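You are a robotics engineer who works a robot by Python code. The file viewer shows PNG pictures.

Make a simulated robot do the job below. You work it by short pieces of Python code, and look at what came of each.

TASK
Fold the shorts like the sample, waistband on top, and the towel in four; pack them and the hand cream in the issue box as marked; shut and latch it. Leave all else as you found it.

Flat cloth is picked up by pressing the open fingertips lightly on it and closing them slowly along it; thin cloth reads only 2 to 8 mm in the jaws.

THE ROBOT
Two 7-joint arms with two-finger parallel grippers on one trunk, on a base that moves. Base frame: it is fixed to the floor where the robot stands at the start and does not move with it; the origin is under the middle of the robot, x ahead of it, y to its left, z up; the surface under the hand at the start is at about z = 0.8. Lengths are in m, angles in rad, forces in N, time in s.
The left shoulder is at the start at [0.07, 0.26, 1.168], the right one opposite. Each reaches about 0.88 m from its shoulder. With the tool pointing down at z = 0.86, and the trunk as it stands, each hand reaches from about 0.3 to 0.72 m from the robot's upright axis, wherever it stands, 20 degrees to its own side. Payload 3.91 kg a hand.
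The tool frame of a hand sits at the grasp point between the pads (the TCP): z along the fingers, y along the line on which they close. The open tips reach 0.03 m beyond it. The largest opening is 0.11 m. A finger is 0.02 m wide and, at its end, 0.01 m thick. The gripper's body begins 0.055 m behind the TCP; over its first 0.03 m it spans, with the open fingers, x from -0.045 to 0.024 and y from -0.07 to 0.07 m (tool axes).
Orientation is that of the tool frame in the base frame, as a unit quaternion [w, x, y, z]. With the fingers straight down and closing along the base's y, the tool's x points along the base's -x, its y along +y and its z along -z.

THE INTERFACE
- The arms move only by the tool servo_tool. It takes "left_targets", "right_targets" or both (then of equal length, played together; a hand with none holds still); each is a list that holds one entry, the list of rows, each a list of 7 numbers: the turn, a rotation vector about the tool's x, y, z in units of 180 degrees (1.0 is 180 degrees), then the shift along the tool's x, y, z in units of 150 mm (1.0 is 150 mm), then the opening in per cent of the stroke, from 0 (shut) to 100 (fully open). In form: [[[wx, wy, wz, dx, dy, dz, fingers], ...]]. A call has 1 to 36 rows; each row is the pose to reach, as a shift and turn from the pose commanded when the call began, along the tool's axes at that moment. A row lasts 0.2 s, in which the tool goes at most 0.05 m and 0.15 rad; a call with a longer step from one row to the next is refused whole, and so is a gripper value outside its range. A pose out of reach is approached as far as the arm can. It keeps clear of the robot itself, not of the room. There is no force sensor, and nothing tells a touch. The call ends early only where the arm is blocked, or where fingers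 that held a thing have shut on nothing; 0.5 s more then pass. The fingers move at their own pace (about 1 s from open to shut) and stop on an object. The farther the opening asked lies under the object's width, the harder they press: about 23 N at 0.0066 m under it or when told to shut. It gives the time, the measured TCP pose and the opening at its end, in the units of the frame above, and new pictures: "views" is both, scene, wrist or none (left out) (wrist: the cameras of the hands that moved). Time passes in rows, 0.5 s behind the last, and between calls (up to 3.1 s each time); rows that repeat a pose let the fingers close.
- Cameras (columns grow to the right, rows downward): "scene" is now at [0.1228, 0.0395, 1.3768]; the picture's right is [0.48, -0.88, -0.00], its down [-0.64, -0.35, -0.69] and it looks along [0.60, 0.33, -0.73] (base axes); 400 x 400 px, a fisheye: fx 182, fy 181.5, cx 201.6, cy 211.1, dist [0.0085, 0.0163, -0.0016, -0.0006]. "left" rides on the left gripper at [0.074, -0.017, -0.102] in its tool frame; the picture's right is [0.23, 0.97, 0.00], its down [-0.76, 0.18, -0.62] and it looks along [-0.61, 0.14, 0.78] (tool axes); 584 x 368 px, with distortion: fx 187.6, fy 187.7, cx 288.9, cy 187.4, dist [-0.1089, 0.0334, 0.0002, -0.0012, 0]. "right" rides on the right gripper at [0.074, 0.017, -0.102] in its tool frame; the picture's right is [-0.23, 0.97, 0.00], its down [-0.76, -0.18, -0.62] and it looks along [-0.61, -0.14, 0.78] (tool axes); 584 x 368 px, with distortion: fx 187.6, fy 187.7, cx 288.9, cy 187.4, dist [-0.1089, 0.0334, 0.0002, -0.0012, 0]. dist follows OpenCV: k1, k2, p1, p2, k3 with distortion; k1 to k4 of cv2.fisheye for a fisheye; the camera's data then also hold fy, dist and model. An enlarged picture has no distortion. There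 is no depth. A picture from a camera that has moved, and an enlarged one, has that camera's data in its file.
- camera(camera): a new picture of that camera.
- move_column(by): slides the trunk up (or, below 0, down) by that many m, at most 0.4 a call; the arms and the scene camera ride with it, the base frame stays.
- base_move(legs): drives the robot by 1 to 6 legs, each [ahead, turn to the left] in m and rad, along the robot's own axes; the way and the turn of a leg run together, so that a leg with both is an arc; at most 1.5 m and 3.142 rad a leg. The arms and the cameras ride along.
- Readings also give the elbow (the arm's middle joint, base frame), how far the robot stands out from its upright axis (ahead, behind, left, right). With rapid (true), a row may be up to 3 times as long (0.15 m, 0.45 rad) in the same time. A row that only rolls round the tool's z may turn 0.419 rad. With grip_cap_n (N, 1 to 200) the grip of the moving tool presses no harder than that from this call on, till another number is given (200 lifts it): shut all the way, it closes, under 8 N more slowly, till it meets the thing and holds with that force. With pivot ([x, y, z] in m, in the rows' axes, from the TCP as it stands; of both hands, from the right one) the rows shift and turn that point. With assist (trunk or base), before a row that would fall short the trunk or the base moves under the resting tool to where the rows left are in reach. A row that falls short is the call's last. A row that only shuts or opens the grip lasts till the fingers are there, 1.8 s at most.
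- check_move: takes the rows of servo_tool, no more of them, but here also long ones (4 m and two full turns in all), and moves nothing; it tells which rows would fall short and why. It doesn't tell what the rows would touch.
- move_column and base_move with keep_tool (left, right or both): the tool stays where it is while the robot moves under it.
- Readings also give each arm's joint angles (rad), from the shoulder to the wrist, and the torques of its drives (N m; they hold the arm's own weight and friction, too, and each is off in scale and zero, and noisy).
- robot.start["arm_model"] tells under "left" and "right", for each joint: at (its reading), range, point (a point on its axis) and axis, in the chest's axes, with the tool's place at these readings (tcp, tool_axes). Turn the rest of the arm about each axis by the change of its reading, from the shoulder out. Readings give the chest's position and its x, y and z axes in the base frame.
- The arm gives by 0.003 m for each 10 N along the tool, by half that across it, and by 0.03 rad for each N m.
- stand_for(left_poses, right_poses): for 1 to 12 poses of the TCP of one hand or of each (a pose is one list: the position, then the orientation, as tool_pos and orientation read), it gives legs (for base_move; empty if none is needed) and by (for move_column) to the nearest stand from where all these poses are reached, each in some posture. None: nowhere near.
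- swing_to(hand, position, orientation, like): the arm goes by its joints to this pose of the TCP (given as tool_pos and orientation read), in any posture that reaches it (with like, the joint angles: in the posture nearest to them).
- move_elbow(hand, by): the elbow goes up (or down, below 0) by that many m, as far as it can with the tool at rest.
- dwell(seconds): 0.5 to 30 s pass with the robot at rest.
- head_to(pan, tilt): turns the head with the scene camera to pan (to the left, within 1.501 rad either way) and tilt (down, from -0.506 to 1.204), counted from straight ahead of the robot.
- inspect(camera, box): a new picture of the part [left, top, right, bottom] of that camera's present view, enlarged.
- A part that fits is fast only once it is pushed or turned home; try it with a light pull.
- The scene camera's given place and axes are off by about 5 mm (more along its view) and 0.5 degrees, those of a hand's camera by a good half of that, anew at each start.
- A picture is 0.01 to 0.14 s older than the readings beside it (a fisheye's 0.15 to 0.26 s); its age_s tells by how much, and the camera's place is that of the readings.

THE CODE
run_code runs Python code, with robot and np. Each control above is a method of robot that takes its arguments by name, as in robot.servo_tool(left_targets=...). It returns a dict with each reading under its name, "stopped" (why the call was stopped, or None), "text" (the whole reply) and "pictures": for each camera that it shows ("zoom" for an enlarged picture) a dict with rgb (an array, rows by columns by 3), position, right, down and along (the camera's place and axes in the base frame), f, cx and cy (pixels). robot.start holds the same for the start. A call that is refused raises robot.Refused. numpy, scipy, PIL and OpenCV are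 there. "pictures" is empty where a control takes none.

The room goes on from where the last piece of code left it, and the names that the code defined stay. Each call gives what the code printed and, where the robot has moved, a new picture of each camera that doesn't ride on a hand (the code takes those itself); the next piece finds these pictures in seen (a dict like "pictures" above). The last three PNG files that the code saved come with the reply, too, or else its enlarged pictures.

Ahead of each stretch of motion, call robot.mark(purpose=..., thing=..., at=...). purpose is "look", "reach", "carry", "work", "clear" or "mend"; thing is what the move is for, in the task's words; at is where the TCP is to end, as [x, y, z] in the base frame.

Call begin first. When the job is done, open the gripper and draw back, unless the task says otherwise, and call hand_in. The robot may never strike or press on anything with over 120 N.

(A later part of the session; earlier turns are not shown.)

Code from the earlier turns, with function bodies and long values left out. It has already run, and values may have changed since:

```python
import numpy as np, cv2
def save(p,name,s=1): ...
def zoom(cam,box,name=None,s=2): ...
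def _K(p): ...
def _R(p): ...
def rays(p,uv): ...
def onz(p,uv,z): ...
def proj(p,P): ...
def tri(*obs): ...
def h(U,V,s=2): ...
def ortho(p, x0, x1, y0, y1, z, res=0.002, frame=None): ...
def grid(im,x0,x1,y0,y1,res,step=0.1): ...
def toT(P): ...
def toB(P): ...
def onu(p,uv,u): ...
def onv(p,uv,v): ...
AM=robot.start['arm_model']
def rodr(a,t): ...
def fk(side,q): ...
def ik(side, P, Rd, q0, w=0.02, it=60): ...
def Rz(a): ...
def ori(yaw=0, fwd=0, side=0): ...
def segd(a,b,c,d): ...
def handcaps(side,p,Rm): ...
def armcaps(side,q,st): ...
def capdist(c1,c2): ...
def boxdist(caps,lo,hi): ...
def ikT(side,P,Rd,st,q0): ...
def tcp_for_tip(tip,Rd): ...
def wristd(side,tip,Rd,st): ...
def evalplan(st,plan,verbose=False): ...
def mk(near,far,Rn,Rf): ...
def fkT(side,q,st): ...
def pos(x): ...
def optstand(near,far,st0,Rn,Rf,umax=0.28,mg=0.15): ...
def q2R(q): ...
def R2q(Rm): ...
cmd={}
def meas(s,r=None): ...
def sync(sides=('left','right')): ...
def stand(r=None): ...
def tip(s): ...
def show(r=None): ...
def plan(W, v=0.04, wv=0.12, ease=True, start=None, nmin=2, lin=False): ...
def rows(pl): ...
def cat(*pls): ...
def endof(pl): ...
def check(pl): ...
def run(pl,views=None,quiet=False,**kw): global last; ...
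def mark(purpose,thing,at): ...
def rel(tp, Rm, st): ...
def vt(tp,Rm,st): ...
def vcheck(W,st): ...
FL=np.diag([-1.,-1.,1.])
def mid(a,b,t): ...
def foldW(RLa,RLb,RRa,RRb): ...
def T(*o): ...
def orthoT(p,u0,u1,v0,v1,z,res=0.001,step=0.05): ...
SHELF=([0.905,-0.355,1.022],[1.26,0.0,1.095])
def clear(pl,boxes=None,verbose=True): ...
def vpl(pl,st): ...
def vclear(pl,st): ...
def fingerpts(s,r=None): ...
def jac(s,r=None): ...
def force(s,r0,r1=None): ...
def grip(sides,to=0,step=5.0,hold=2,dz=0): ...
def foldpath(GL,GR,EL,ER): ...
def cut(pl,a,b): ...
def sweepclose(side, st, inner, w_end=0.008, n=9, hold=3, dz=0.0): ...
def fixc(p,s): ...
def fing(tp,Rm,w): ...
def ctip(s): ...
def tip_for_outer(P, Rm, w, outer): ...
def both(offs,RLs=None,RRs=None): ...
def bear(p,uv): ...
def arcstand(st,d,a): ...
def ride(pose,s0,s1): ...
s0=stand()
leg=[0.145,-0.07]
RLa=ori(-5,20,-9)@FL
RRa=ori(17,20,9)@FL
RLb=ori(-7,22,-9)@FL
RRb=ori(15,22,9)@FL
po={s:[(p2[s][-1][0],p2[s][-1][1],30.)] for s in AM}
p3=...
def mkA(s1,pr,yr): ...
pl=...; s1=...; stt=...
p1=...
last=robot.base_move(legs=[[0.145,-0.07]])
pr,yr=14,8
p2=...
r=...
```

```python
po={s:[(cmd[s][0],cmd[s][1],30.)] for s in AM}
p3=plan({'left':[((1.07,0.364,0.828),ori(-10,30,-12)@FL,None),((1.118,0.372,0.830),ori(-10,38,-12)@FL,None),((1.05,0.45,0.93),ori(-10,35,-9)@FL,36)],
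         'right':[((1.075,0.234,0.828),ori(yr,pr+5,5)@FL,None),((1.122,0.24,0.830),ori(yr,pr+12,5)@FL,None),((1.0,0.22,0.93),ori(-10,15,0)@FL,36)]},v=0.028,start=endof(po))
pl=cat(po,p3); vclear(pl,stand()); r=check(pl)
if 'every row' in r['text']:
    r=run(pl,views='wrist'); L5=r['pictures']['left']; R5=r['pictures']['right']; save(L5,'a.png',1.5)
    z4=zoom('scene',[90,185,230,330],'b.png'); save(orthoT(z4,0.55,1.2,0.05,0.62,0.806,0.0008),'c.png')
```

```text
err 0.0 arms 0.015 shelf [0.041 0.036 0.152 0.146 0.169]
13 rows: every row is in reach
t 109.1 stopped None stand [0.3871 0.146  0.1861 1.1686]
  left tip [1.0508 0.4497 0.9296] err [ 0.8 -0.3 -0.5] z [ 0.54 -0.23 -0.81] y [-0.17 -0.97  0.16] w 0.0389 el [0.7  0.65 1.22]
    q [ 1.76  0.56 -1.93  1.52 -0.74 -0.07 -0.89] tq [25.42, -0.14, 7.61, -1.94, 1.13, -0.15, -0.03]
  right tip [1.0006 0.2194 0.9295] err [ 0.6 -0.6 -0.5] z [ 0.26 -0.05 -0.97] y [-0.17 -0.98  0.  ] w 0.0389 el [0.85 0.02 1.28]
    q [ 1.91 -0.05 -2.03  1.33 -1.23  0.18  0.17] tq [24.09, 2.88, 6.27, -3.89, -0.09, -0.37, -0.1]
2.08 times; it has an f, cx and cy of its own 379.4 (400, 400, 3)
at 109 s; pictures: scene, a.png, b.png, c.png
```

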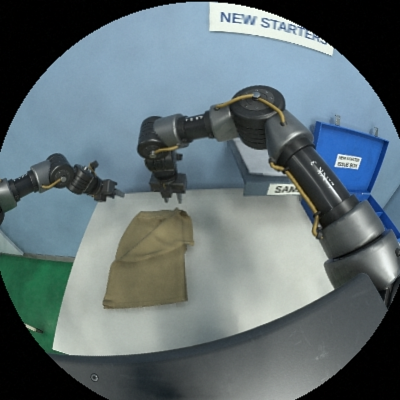

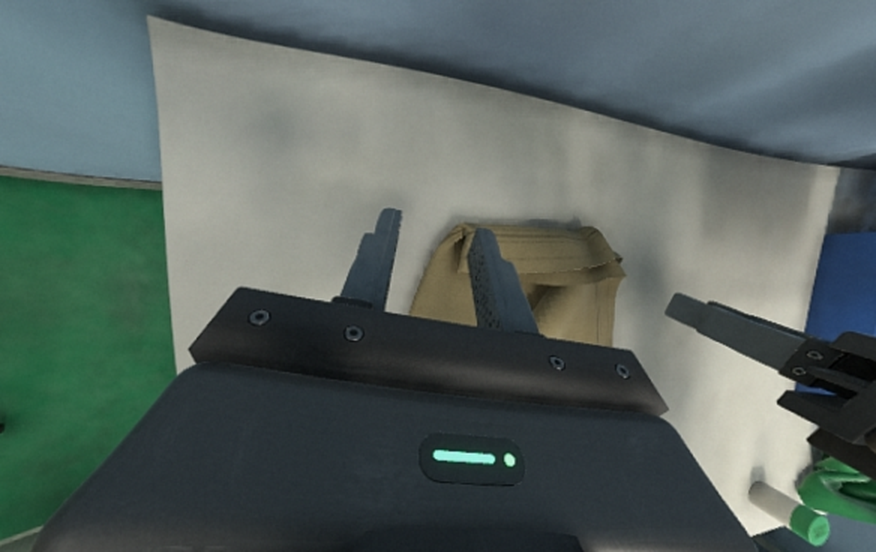

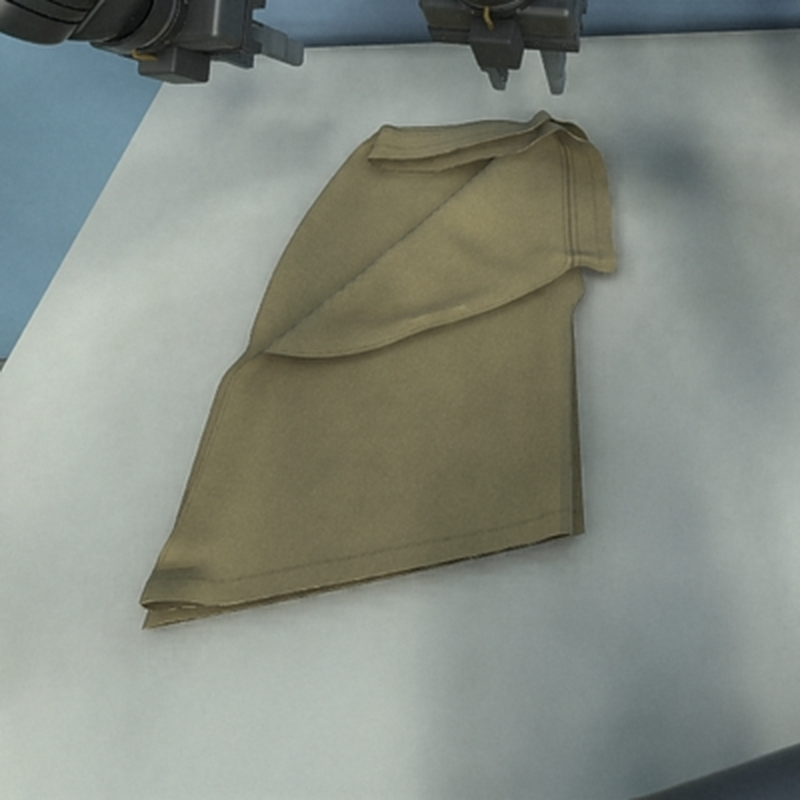

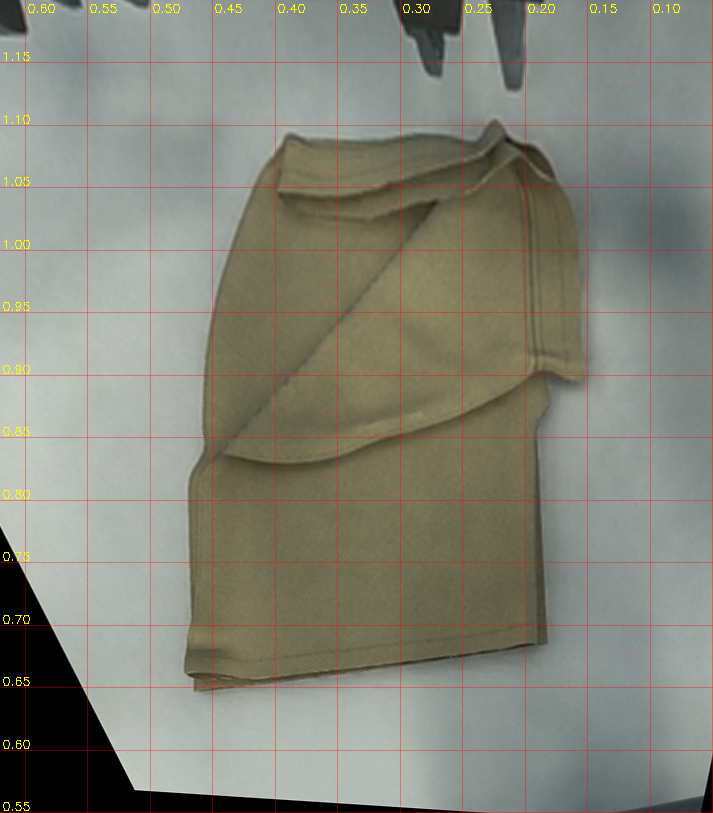

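```python
zA=zoom('left',[270,130,430,230],'a.png',2); z8=zoom('scene',[125,200,205,255],'b.png')
print(T((fixc(L5,'left'),h(457,272,1.5)),(z4,h(368,159))))
def scoop(E,t,w=0.08,yaw=-90):
    Rm=ori(yaw,0,t)@FL; y=Rm[:,1]*np.sign(Rm[2,1]); return np.array(E,float)+y*w/2,Rm,w/0.0011
RP=ori(25,18,0)@FL; PIN=np.array([0.745,0.245,0.8065])
p1=plan({'left':[((1.02,0.40,0.93),ori(-60,10,20)@FL,60),scoop((0.975,0.347,0.835),30),scoop((0.985,0.347,0.8088),30)],
         'right':[((0.83,0.22,0.90),ori(15,16)@FL,36),(PIN+[0.005,0,0.025],RP,36),(PIN,None,None)]},v=0.035)
p2=plan({'left':[scoop((1.03,0.35,0.8088),30),scoop((1.075,0.354,0.822),38),scoop((1.125,0.358,0.822),46)]},v=0.018,start=endof(p1))
p2['right']=[p1['right'][-1]]*len(p2['left'])
p3=plan({'left':[scoop((1.11,0.358,0.87),40),((0.96,0.24,0.90),ori(-83,18,0)@FL,40)]},v=0.035,start=endof(p2)); p3['right']=[p1['right'][-1]]*len(p3['left'])
pl=cat(p1,p2,p3); vclear(pl,stand()); r=check(pl)
```

```text
3.43 times; it has an f, cx and cy of its own 643.8 (372, 584, 3)
4.63 times; it has an f, cx and cy of its own 843.1 (400, 400, 3)
(array([1.0271, 0.3932, 0.8217]), [0.0041, 0.0041])
   err 0.0 arms 0.08 shelf [0.11  0.116 0.172 0.138 0.169]
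37 rows: every row is in reach
at 109 s; pictures: scene, a.png, b.png
```

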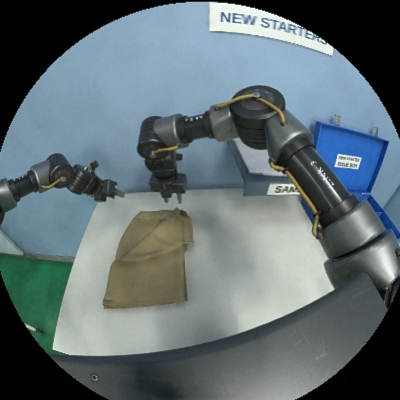

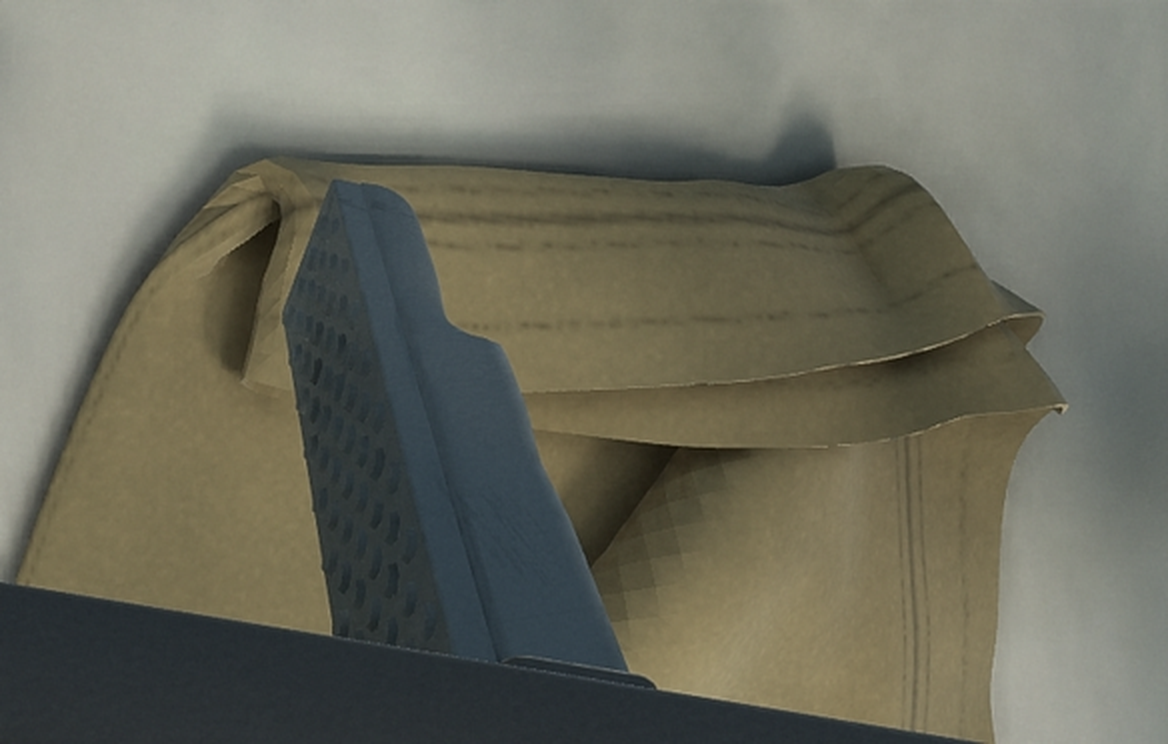

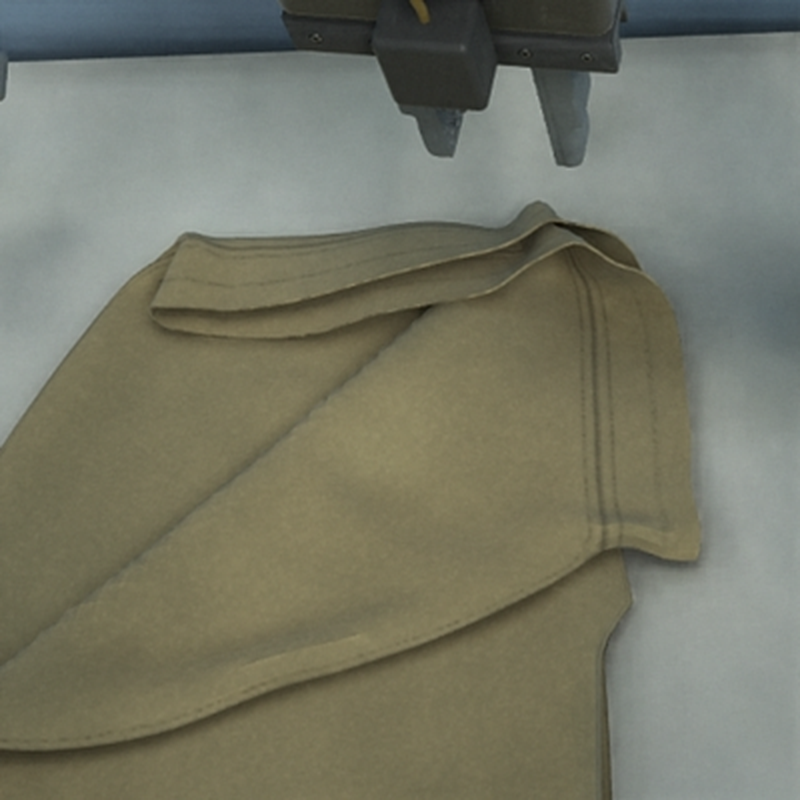

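```python
p1=plan({'left':[((1.02,0.41,0.93),ori(-60,10,20)@FL,60),scoop((0.985,0.362,0.838),30),scoop((0.993,0.362,0.8088),30)],
         'right':[((0.83,0.22,0.90),ori(15,16)@FL,36),(PIN+[0.005,0,0.025],RP,36),(PIN,None,None)]},v=0.035)
p2=plan({'left':[scoop((1.035,0.36,0.809),30),scoop((1.078,0.36,0.822),38),scoop((1.128,0.362,0.820),46)]},v=0.018,start=endof(p1))
p2['right']=[p1['right'][-1]]*len(p2['left'])
p3=plan({'left':[scoop((1.115,0.362,0.87),40),((0.98,0.28,0.91),ori(-83,15,5)@FL,40)]},v=0.035,start=endof(p2)); p3['right']=[p1['right'][-1]]*len(p3['left'])
mark('mend','shorts',p2['left'][-1][0])
r=run(cat(p1,p2,p3),views='wrist'); L5=r['pictures']['left']; save(L5,'a.png',2)
z4=zoom('scene',[90,175,230,320],'b.png')
```

```text
t 116.6 stopped None stand [0.3866 0.1461 0.1861 1.1671]
  left tip [0.9807 0.28   0.9097] err [ 0.7 -0.  -0.3] z [ 0.12 -0.25 -0.96] y [-0.99 -0.12 -0.09] w 0.0451 el [0.77 0.51 1.24]
    q [ 1.78  0.14 -1.9   1.34 -1.04  0.29 -1.94] tq [25.76, 1.19, 6.13, -2.46, 0.63, 0.11, -0.07]
  right tip [0.7458 0.2453 0.8075] err [0.8 0.2 1. ] z [ 0.28  0.13 -0.95] y [ 0.43 -0.9  -0.  ] w 0.0389 el [0.83 0.09 1.21]
    q [ 1.73 -0.27 -2.04  2.1  -1.2  -0.39  0.52] tq [14.46, 1.77, 5.65, 0.74, 0.05, 0.16, -0.03]
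2.15 times; it has an f, cx and cy of its own 392.2 (400, 400, 3)
at 117 s; pictures: scene, a.png, b.png
```

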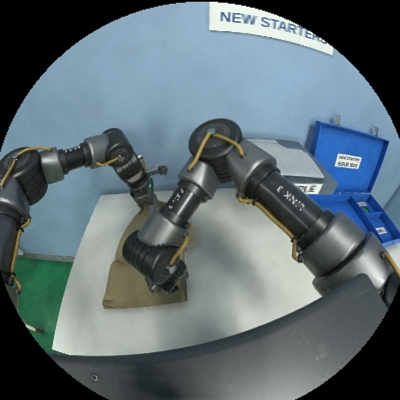

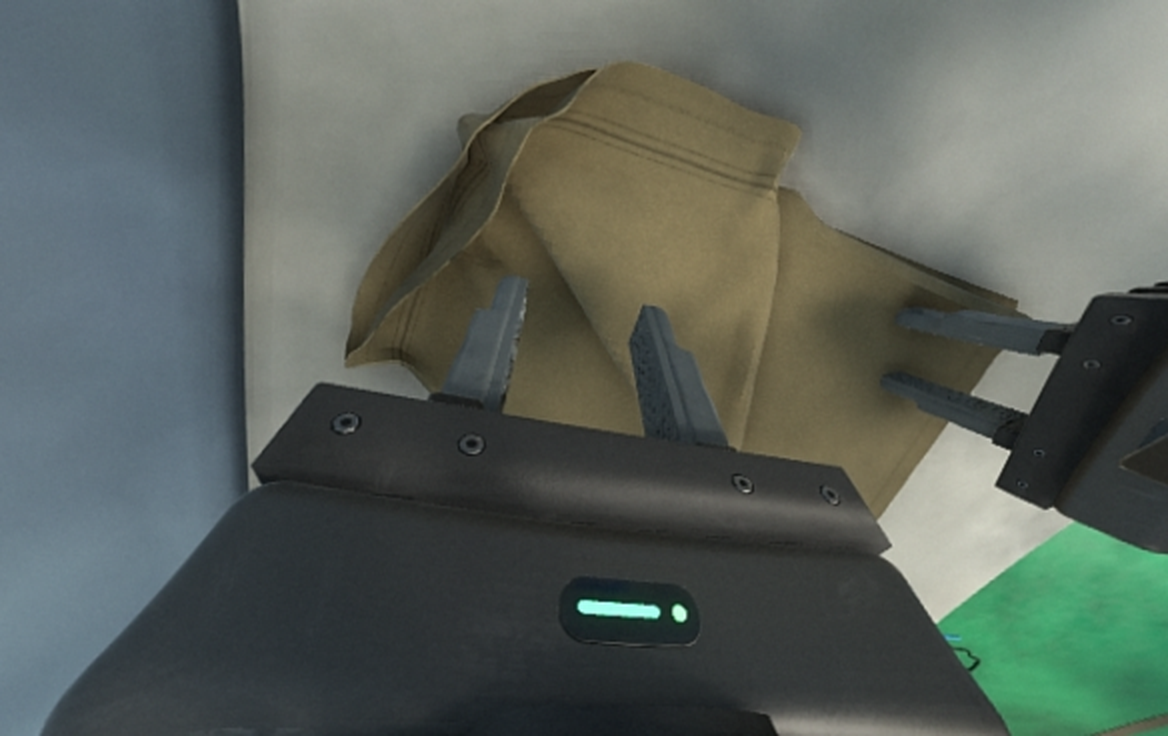

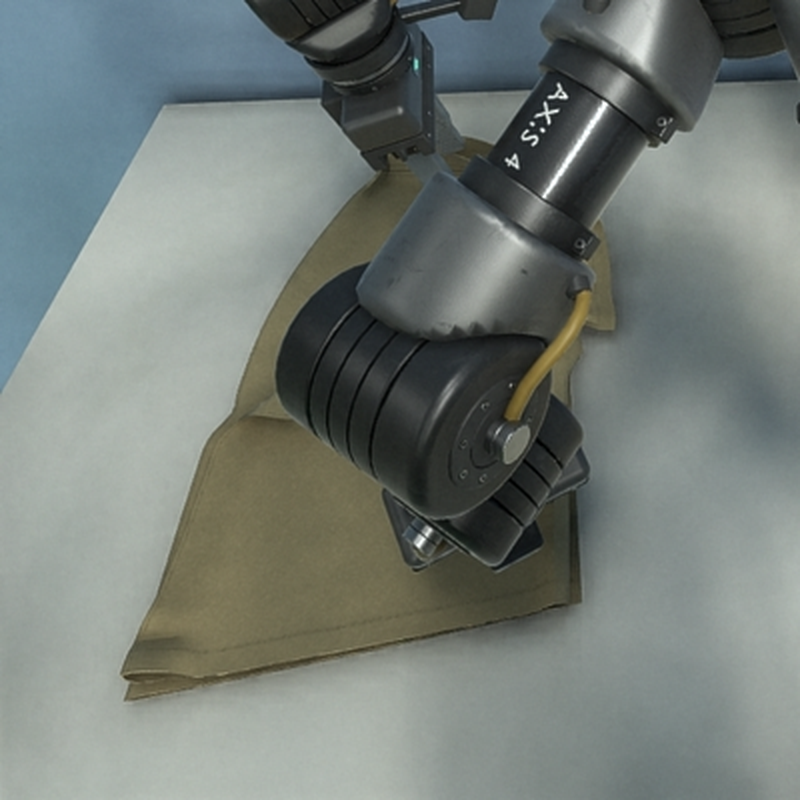

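```python
L5f=fixc(L5,'left')
print(T((L5f,h(799,130)),(z8,h(697,560))),T((L5f,h(777,188)),(z8,h(600,548))))
for z in (0.803,0.81,0.82): print(z,toT(onz(L5f,[h(799,130),h(777,188),h(740,108),h(798,191),h(346,362),h(403,361)],z))[:,:2].round(4).tolist())
save(orthoT(L5f,0.75,1.2,0.08,0.45,0.808,0.0005),'a.png')
```

```text
(array([0.8935, 0.1543, 0.8087]), [0.0001, 0.0001]) (array([0.8946, 0.191 , 0.8197]), [0.0008, 0.0008])
0.803 [[0.8912, 0.1523], [0.888, 0.1862], [0.9303, 0.1552], [0.8744, 0.1826], [1.134, 0.4025], [1.0902, 0.3856]]
0.81 [[0.894, 0.1548], [0.8908, 0.1879], [0.9319, 0.1577], [0.8776, 0.1844], [1.1301, 0.3982], [1.0875, 0.3818]]
0.82 [[0.8979, 0.1586], [0.8949, 0.1903], [0.9343, 0.1613], [0.8822, 0.1869], [1.1245, 0.3921], [1.0836, 0.3763]]
at 117 s; pictures: a.png
```

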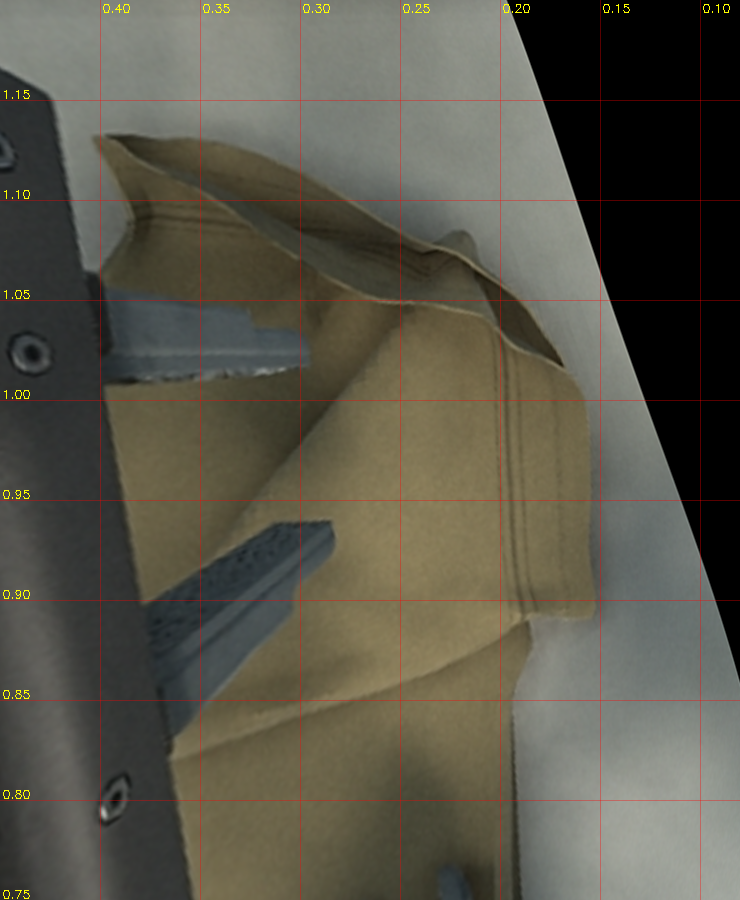

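```python
RC=ori(-90,8,3)@FL
GC=tip_for_outer([0.884,0.176,0.7985],RC,0.044,[-1,0,0]); print(GC)
pa=plan({'left':[(GC+[0.005,0.01,0.04],RC,40),(GC,None,40)]},v=0.028)
pc={'left':sweepclose('left',pa['left'][-1],[1,0,0],0.010,n=8,hold=2,dz=-0.001)}
tl=pc['left'][-1][0]+.03*RC[:,2]
RC2=ori(5,38,0)@FL
pf=plan({'left':[(tl+[0.01,0.012,0.05],mid(RC,RC2,.12),None),((1.015,0.265,0.925),mid(RC,RC2,.55),None),((1.08,0.315,0.885),mid(RC,RC2,.85),None),((1.113,0.345,0.838),RC2,None)]},v=0.028,start=endof(pc))
pl=cat(pa,pc,pf); clear(pl); r=check(pl)
if 'every row' in r['text']:
    r=run(cat(pa,pc),views='wrist'); zA=zoom('left',[190,70,400,215],'a.png',2)
```

```text
[0.9059 0.1661 0.801 ]
ik err 0.0002 arms 0.024 at 5 boxes [0.096] at [6] of 36
36 rows: every row is in reach
t 120.7 stopped None stand [0.3857 0.1459 0.1861 1.1671]
  left tip [0.9225 0.1656 0.8037] err [-0.4 -0.6  2.8] z [ 0.05 -0.14 -0.99] y [-1.   -0.   -0.05] w 0.0081 el [0.79 0.39 1.18]
    q [ 1.63 -0.17 -1.98  1.26 -1.04  0.17 -1.86] tq [20.82, 1.32, 3.83, -1.36, 0.07, -0.19, 0.01]
  right tip [0.7453 0.2452 0.8076] err [0.3 0.1 1.1] z [ 0.28  0.13 -0.95] y [ 0.43 -0.9   0.  ] w 0.0389 el [0.83 0.09 1.21]
    q [ 1.73 -0.27 -2.04  2.1  -1.2  -0.39  0.52] tq [14.5, 1.65, 5.94, 0.47, 0.1, 0.13, -0.01]
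2.40 times; it has an f, cx and cy of its own 450.4 (372, 584, 3)
at 121 s; pictures: scene, a.png
```

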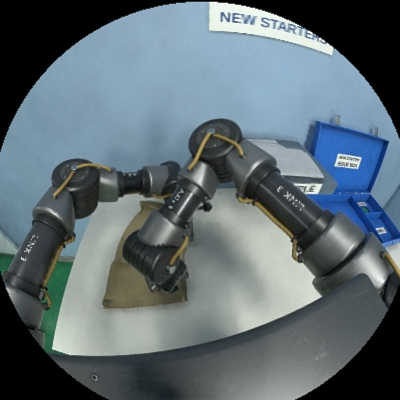

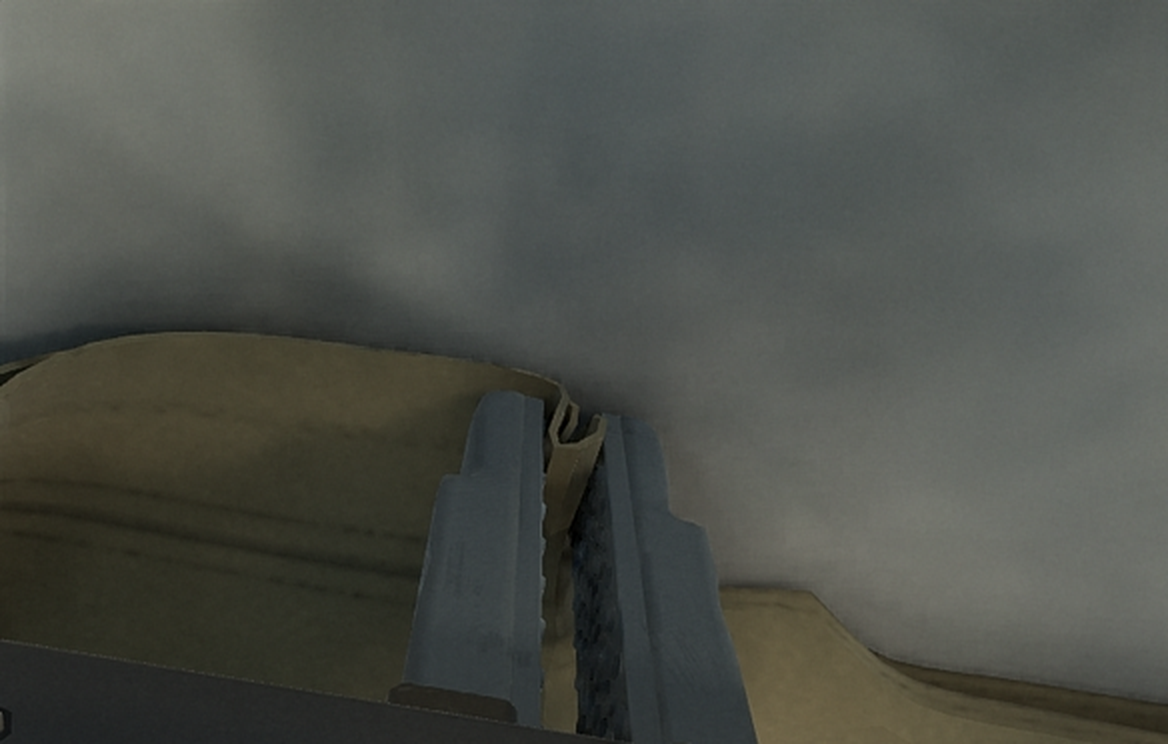

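```python
r=run(pf,views='wrist'); L5=r['pictures']['left']; save(L5,'a.png',2)
R5=robot.camera(camera='right')['pictures']['right']; save(R5,'b.png',2)
z4=zoom('scene',[90,175,230,320],'c.png')
```

```text
t 124.7 stopped None stand [0.3865 0.1459 0.1861 1.1671]
  left tip [1.1137 0.345  0.8377] err [ 0.6  0.  -0.3] z [ 0.62  0.05 -0.79] y [ 0.08 -1.   -0.  ] w 0.0046 el [0.78 0.5  1.13]
    q [ 1.49  0.12 -1.77  1.11 -0.9  -0.48 -0.78] tq [27.08, 0.82, 6.11, -0.25, 1.13, -0.5, 0.11]
  right tip [0.7456 0.2452 0.8075] err [0.6 0.2 1. ] z [ 0.28  0.13 -0.95] y [ 0.43 -0.9  -0.  ] w 0.0389 el [0.83 0.09 1.21]
    q [ 1.73 -0.27 -2.04  2.1  -1.2  -0.39  0.52] tq [14.4, 2.03, 5.49, 0.42, -0.08, 0.03, -0.12]
2.15 times; it has an f, cx and cy of its own 392.2 (400, 400, 3)
at 125 s; pictures: scene, a.png, b.png, c.png
```

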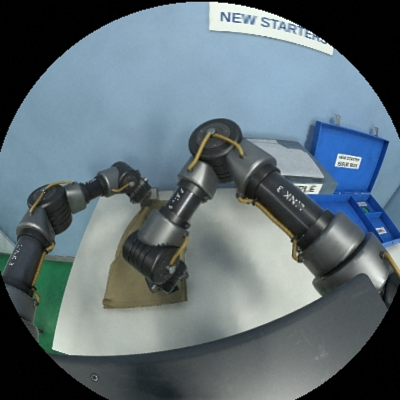

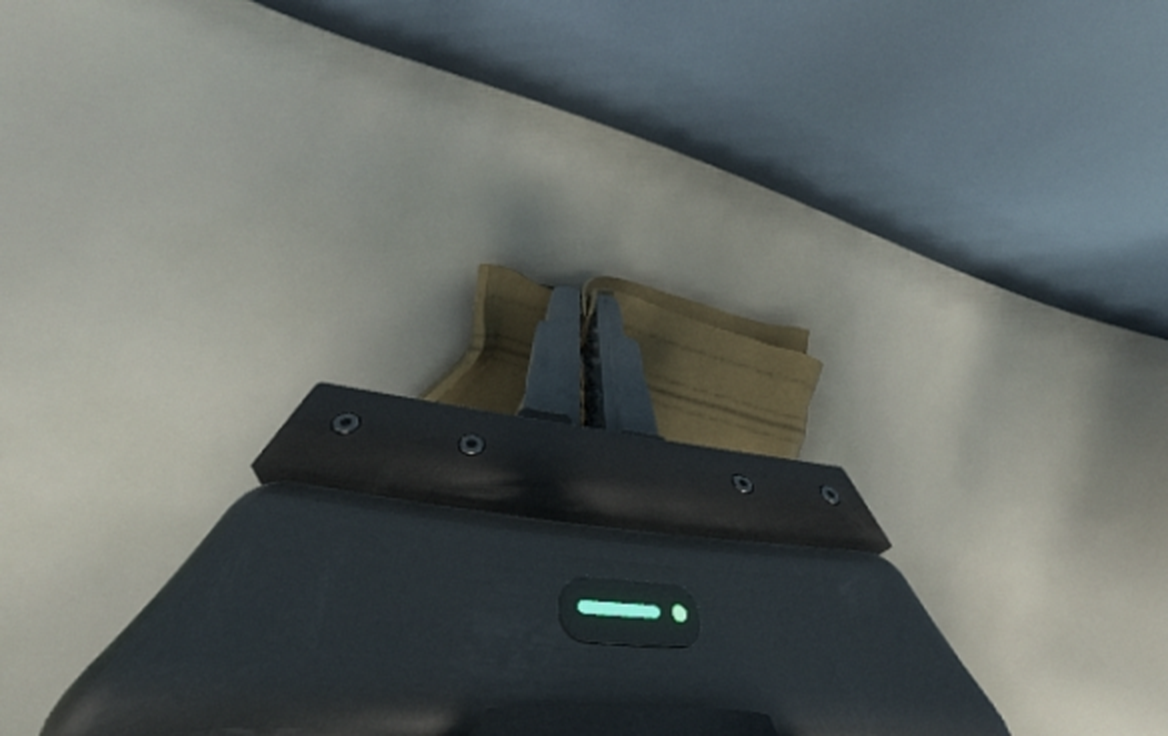

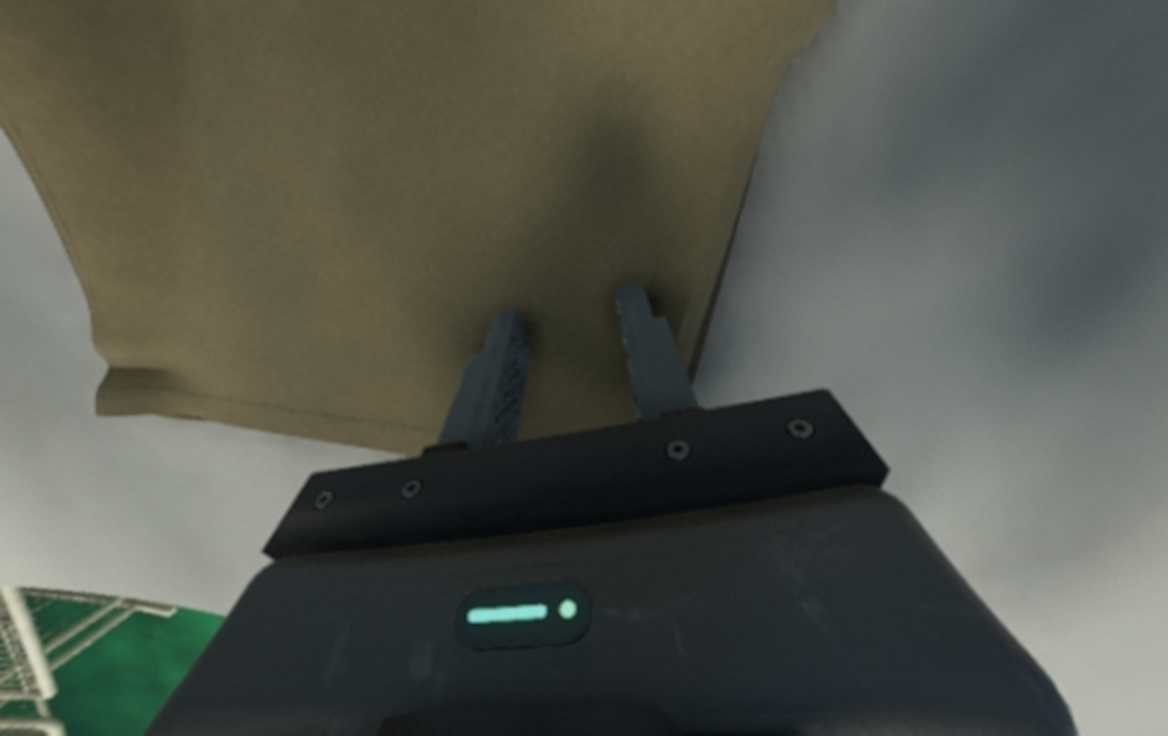

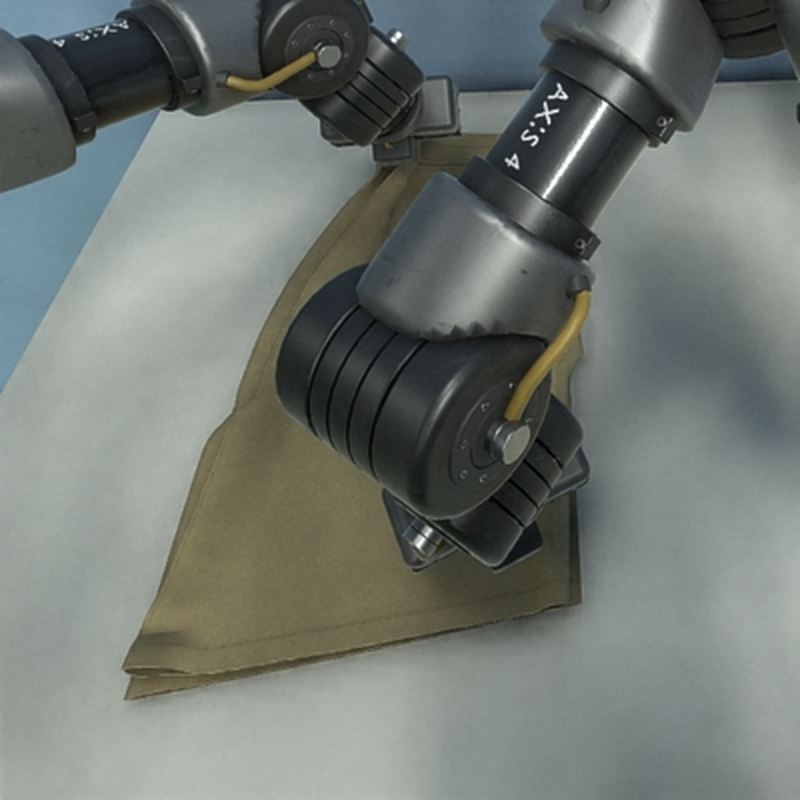

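```python
po={'left':[(cmd['left'][0],cmd['left'][1],30.)],'right':[(cmd['right'][0],cmd['right'][1],36.)]}
RLw=ori(-6,40,-7)@FL; RRw=ori(14,24,7)@FL
p3=plan({'left':[((1.113,0.368,0.828),None,None),((1.111,0.395,0.832),None,None),((1.10,0.405,0.868),RLw,40),((1.10,0.40,0.872),None,45)],
         'right':[((0.75,0.24,0.84),None,None),((0.83,0.22,0.89),None,None),((1.0,0.215,0.90),RRw,42),((1.09,0.222,0.868),None,45)]},v=0.035,start=endof(po))
pl=cat(po,p3); clear(pl); r=check(pl)
if 'every row' in r['text']:
    r=run(pl,views='wrist'); L5=r['pictures']['left']; R5=r['pictures']['right']
    print(boxdist(armcaps('right',last['right_joint angles'],stand()),*SHELF))
    zA=zoom('left',[200,80,440,230],'a.png',2); zB=zoom('right',[150,80,390,230],'c.png',2)
    z4=zoom('scene',[90,175,230,320],'b.png')
```

```text
ik err 0.0002 arms 0.062 at 14 boxes [0.027] at [14] of 15
15 rows: every row is in reach
t 128.8 stopped None stand [0.3868 0.146  0.1861 1.1687]
  left tip [1.1011 0.4005 0.8718] err [ 1.1  0.4 -0.2] z [ 0.63 -0.16 -0.76] y [-0.1  -0.99  0.12] w 0.0486 el [0.74 0.6  1.15]
    q [ 1.54  0.39 -1.77  1.32 -0.72 -0.3  -0.98] tq [26.54, 0.82, 6.7, -0.35, 1.35, -0.31, 0.04]
  right tip [1.0909 0.222  0.8676] err [ 0.9  0.1 -0.3] z [ 0.37  0.2  -0.91] y [ 0.24 -0.96 -0.12] w 0.0489 el [ 0.87 -0.03  1.22]
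    q [ 1.73  0.08 -2.08  1.2  -0.87 -0.   -0.41] tq [25.9, 1.49, 7.0, -2.93, 0.61, -0.55, 0.06]
0.029972138691258365
2.25 times; it has an f, cx and cy of its own 423.0 (372, 584, 3)
2.26 times; it has an f, cx and cy of its own 424.9 (372, 584, 3)
2.15 times; it has an f, cx and cy of its own 392.2 (400, 400, 3)
at 129 s; pictures: scene, a.png, c.png, b.png
```

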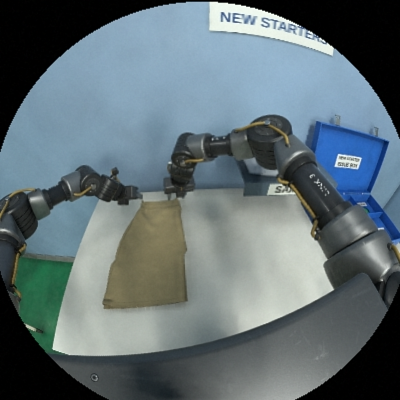

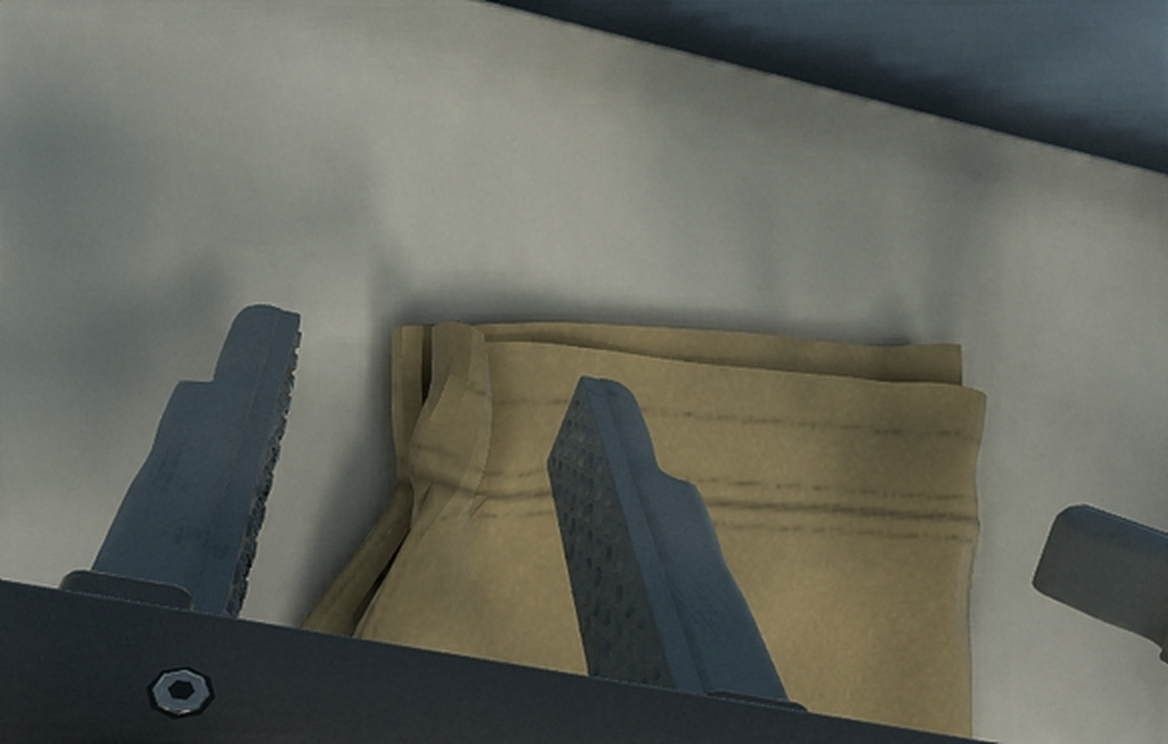

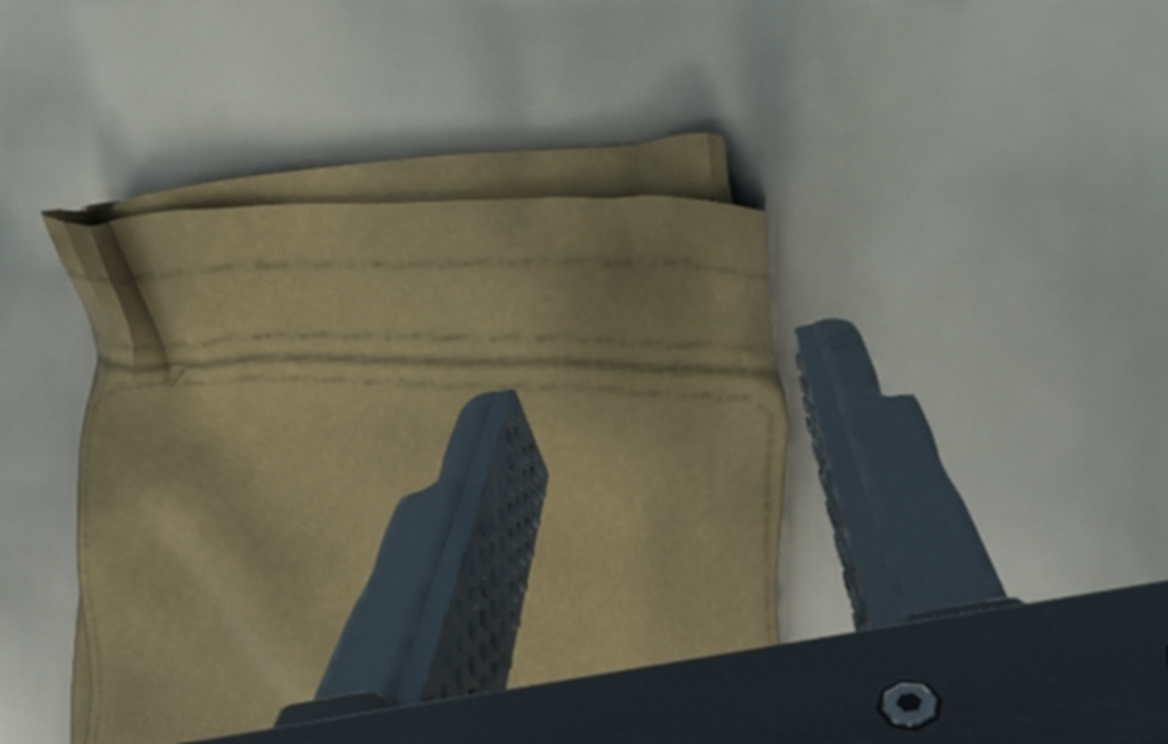

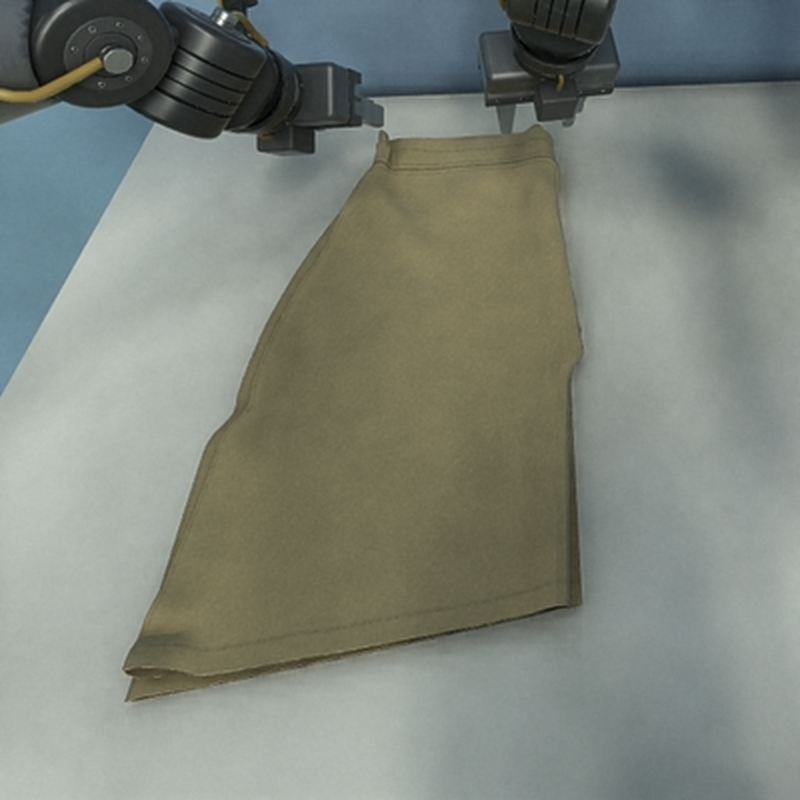

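```python
zAf=fixc(zA,'left'); zBf=fixc(zB,'right')
print('top corner',T((zAf,h(436,324)),(zBf,h(42,212))))
print('inner centre',T((zAf,h(961,345)),(zBf,h(722,135))),'outer',T((zAf,h(986,395)),(zBf,h(767,212))))
for z in (0.803,0.812,0.82): print(z,toT(onz(zAf,[h(393,327),h(398,482),h(310,620),h(600,350)],z))[:,:2].round(4).tolist(),toT(onz(zBf,[h(767,212),h(781,385),h(778,640),h(600,197)],z))[:,:2].round(4).tolist())
save(orthoT(z4,0.55,1.2,0.05,0.62,0.805,0.0008),'a.png')
print(toT(onz(z4,[h(126,702),h(581,604),h(583,362),h(233,415)],0.803)))
print(toT(onz(fixc(R5,'right'),[h(97,415)],0.806)))
```

```text
top corner (array([1.1254, 0.3903, 0.8277]), [0.001, 0.001])
inner centre (array([1.1452, 0.2231, 0.8134]), [0.0014, 0.0014]) outer (array([1.1304, 0.2124, 0.8136]), [0.0023, 0.0023])
0.803 [[1.1306, 0.3952], [1.0907, 0.3909], [1.0539, 0.4111], [1.1324, 0.3363]] [[1.1288, 0.2132], [1.0889, 0.2074], [1.021, 0.2038], [1.1316, 0.2538]]
0.812 [[1.1283, 0.3972], [1.0901, 0.393], [1.0548, 0.4123], [1.13, 0.3407]] [[1.1282, 0.2121], [1.09, 0.2066], [1.025, 0.2032], [1.1309, 0.2511]]
0.82 [[1.1262, 0.3989], [1.0895, 0.3949], [1.0556, 0.4135], [1.1278, 0.3446]] [[1.1276, 0.2112], [1.091, 0.2059], [1.0285, 0.2027], [1.1302, 0.2486]]
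[[0.6468 0.466  0.803 ]
 [0.6844 0.1835 0.803 ]
 [0.8694 0.1808 0.803 ]
 [0.8393 0.458  0.803 ]]
[0.9654 0.7093 0.806 ]
at 129 s; pictures: a.png
```

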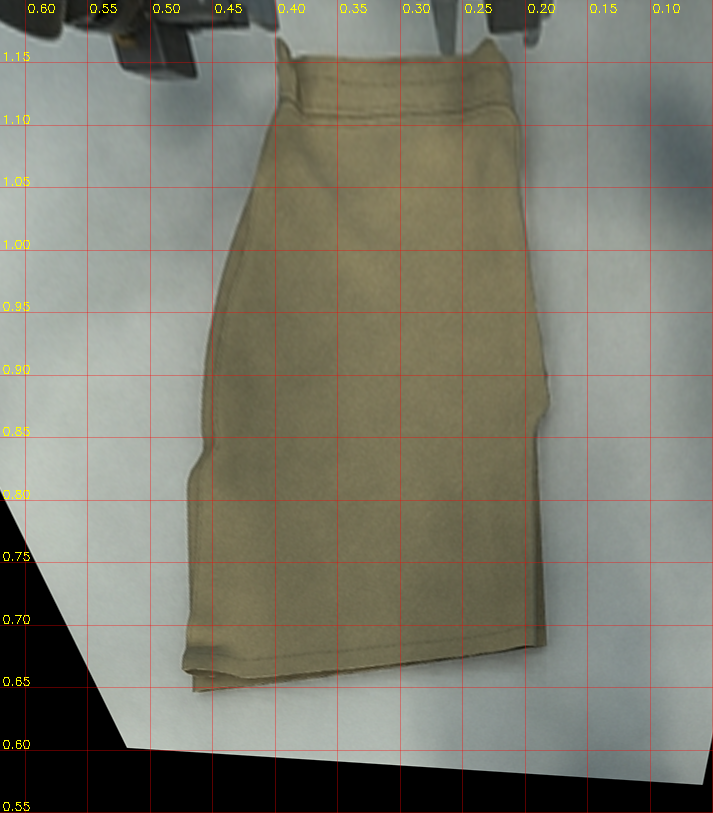

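```python
def sweep2(P,yaw,pitch,r0,r1,outer,w0,w1=0.010,n=8,hold=2,flip=True):
    # outer finger's corner goes level from P toward the inner finger, while the hand rolls from r0 to r1
    out=[]; R0=ori(yaw,pitch,r0); y0=R0[:,1]*np.sign(R0[:,1]@np.array(outer,float)); hdir=-y0*[1,1,0]; hdir/=np.linalg.norm(hdir)
    for i in range(n+1):
        t=i/n; rr=r0+(r1-r0)*t; Rm=ori(yaw,pitch,rr)@(FL if flip else np.eye(3)); w=w0+(w1-w0)*t
        Q=np.array(P)+hdir*(w0*np.cos(np.radians(r0))-w*np.cos(np.radians(rr)))
        out.append((tcp_for_tip(tip_for_outer(Q,Rm,w,outer),Rm),Rm,w/0.0011))
    return out[0],out[1:]+[(out[-1][0],out[-1][1],0.)]*hold
def tipof(e): return e[0]+.03*e[1][:,2]
sL,cL=sweep2([1.102,0.405,0.7978],-6,40,-6,-17,[0,1,0],0.048); sR,cR=sweep2([1.107,0.202,0.7978],12,22,6,15,[0,-1,0],0.045)
pa=plan({'left':[(tipof(sL)+[0,0.002,0.025],sL[1],sL[2]),(tipof(sL),None,None)],'right':[(tipof(sR)+[0,-0.002,0.025],sR[1],sR[2]),(tipof(sR),None,None)]},v=0.018)
pc={'left':cL,'right':cR}; tl,tr=tipof(cL[-1]),tipof(cR[-1]); print(tl,tr)
aX=np.array([np.cos(0.122),np.sin(0.122),0]); up=np.array([0,0,1.])
pu=plan(both([-0.008*aX+0.03*up,-0.04*aX+0.075*up]),v=0.025,start=endof(pc))
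pl=cat(pa,pc,pu); clear(pl); r=check(pl)
```

```text
[1.1053 0.3633 0.8054] [1.108  0.242  0.8027]
ik err 0.0001 arms 0.037 at 11 boxes [-0.017] at [13] of 22
22 rows: every row is in reach
at 129 s; pictures: scene
```

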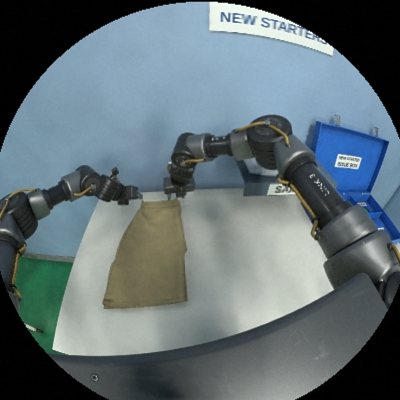

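```python
for yr,pr,r1 in ((7,10,10),(7,5,10),(7,0,12),(0,10,12),(7,10,7)):
    sL,cL=sweep2([1.102,0.405,0.7978],-8,40,-7,-18,[0,1,0],0.048); sR,cR=sweep2([1.106,0.202,0.7978],yr,pr,5,r1,[0,-1,0],0.045)
    pa=plan({'left':[(tipof(sL)+[0,0.002,0.025],sL[1],sL[2]),(tipof(sL),None,None)],'right':[(tipof(sR)+[0,-0.002,0.025],sR[1],sR[2]),(tipof(sR),None,None)]},v=0.018)
    pc={'left':cL,'right':cR}; tl,tr=tipof(cL[-1]),tipof(cR[-1])
    pu=plan(both([-0.008*aX+0.03*up,-0.04*aX+0.075*up]),v=0.025,start=endof(pc))
    pl=cat(pa,pc,pu); print(yr,pr,r1); vclear(pl,stand()); r=check(pl)
```

```text
7 10 10
   err 0.0 arms 0.038 shelf [0.039 0.03  0.13  0.129 0.161]
23 rows: every row is in reach
7 5 10
   err 0.018 arms 0.042 shelf [0.044 0.031 0.13  0.129 0.161]
23 rows: right hand would fall short: row 5, 6, 7, 8, 9, 10, 11, 12, 13, 14, 15, 16, 17, 18, 19 (row 5: joint 3 at its end (1 is at the shoulder); short by 0.015 m and 0.035 rad; another posture of the arm reaches the last pose; with assist the robot looks for a place from which the rows are in reach)
7 0 12
   err 0.029 arms 0.044 shelf [0.035 0.031 0.131 0.128 0.161]
23 rows: right hand would fall short: row 5, 6, 7, 8, 9, 10, 11, 12, 13, 14, 15, 16, 17, 18, 19 (row 5: joint 3 at its end (1 is at the shoulder); short by 0.017 m and 0.087 rad; another posture of the arm reaches the last pose; with assist the robot looks for a place from which the rows are in reach)
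0 10 12
   err 0.001 arms 0.043 shelf [0.036 0.03  0.131 0.129 0.159]
23 rows: every row is in reach
7 10 7
   err 0.0 arms 0.032 shelf [0.043 0.03  0.13  0.129 0.161]
23 rows: every row is in reach
at 129 s; pictures: scene
```

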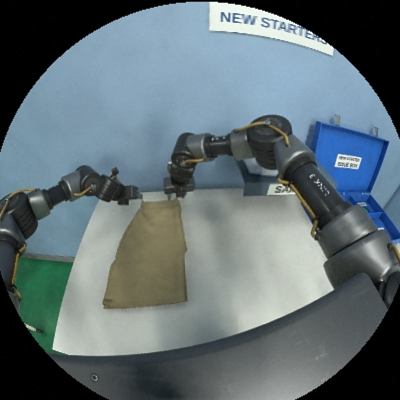

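```python
sL,cL=sweep2([1.101,0.405,0.7978],-8,40,-7,-18,[0,1,0],0.048); sR,cR=sweep2([1.098,0.201,0.7978],7,11,5,10,[0,-1,0],0.045)
pa=plan({'left':[(tipof(sL)+[0,0.002,0.025],sL[1],sL[2]),(tipof(sL),None,None)],'right':[(tipof(sR)+[0,-0.002,0.025],sR[1],sR[2]),(tipof(sR),None,None)]},v=0.018)
pc={'left':cL,'right':cR}; tl,tr=tipof(cL[-1]),tipof(cR[-1]); print(tl,tr)
pu=plan(both([-0.008*aX+0.03*up,-0.04*aX+0.075*up]),v=0.025,start=endof(pc))
mark('reach','shorts',sL[0]); r=run(cat(pa,pc))
mark('work','shorts',[0.7,0.31,0.86]); r=run(pu,views='wrist')
zA=zoom('left',[200,80,440,230],'a.png',2); zB=zoom('right',[120,80,360,230],'c.png',2)
z4=zoom('scene',[105,175,215,270],'b.png')
```

```text
[1.1029 0.3634 0.8055] [1.1029 0.2415 0.8005]
t 132.3 stopped None stand [0.3845 0.1454 0.1861 1.1688]
  left tip [1.1031 0.363  0.8105] err [ 0.1 -0.3  4.9] z [ 0.61 -0.33 -0.72] y [-0.13 -0.94  0.31] w 0.0084 el [0.74 0.58 1.09]
    q [ 1.38  0.36 -1.74  1.19 -0.52 -0.17 -1.05] tq [20.91, -0.13, 4.5, 0.88, 0.44, 0.32, -0.07]
  right tip [1.1041 0.2405 0.8056] err [ 0.9 -1.1  5. ] z [ 0.18  0.2  -0.96] y [ 0.12 -0.98 -0.18] w 0.0092 el [0.85 0.05 1.14]
    q [ 1.54 -0.16 -2.18  0.55 -0.91  0.44 -0.55] tq [19.93, -0.28, 2.32, -2.3, 0.12, -0.16, -0.05]
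t 133.9 stopped None stand [0.3871 0.1462 0.1861 1.168 ]
  left tip [1.0642 0.3586 0.8798] err [ 1.   0.  -0.6] z [ 0.6  -0.32 -0.73] y [-0.13 -0.94  0.31] w 0.0078 el [0.72 0.62 1.14]
    q [ 1.5   0.47 -1.71  1.5  -0.66 -0.27 -0.88] tq [26.13, 1.39, 7.76, 0.08, 1.38, -0.09, -0.08]
  right tip [1.0644 0.2366 0.875 ] err [ 1.2 -0.  -0.5] z [ 0.17  0.19 -0.97] y [ 0.12 -0.98 -0.17] w 0.0086 el [ 0.87 -0.01  1.21]
    q [ 1.71  0.02 -1.98  1.02 -1.04  0.23 -0.4 ] tq [25.79, 1.17, 6.56, -3.18, 0.48, -0.2, -0.11]
2.25 times; it has an f, cx and cy of its own 423.0 (372, 584, 3)
2.26 times; it has an f, cx and cy of its own 423.2 (372, 584, 3)
3.22 times; it has an f, cx and cy of its own 585.2 (400, 400, 3)
at 134 s; pictures: scene, a.png, c.png, b.png
```

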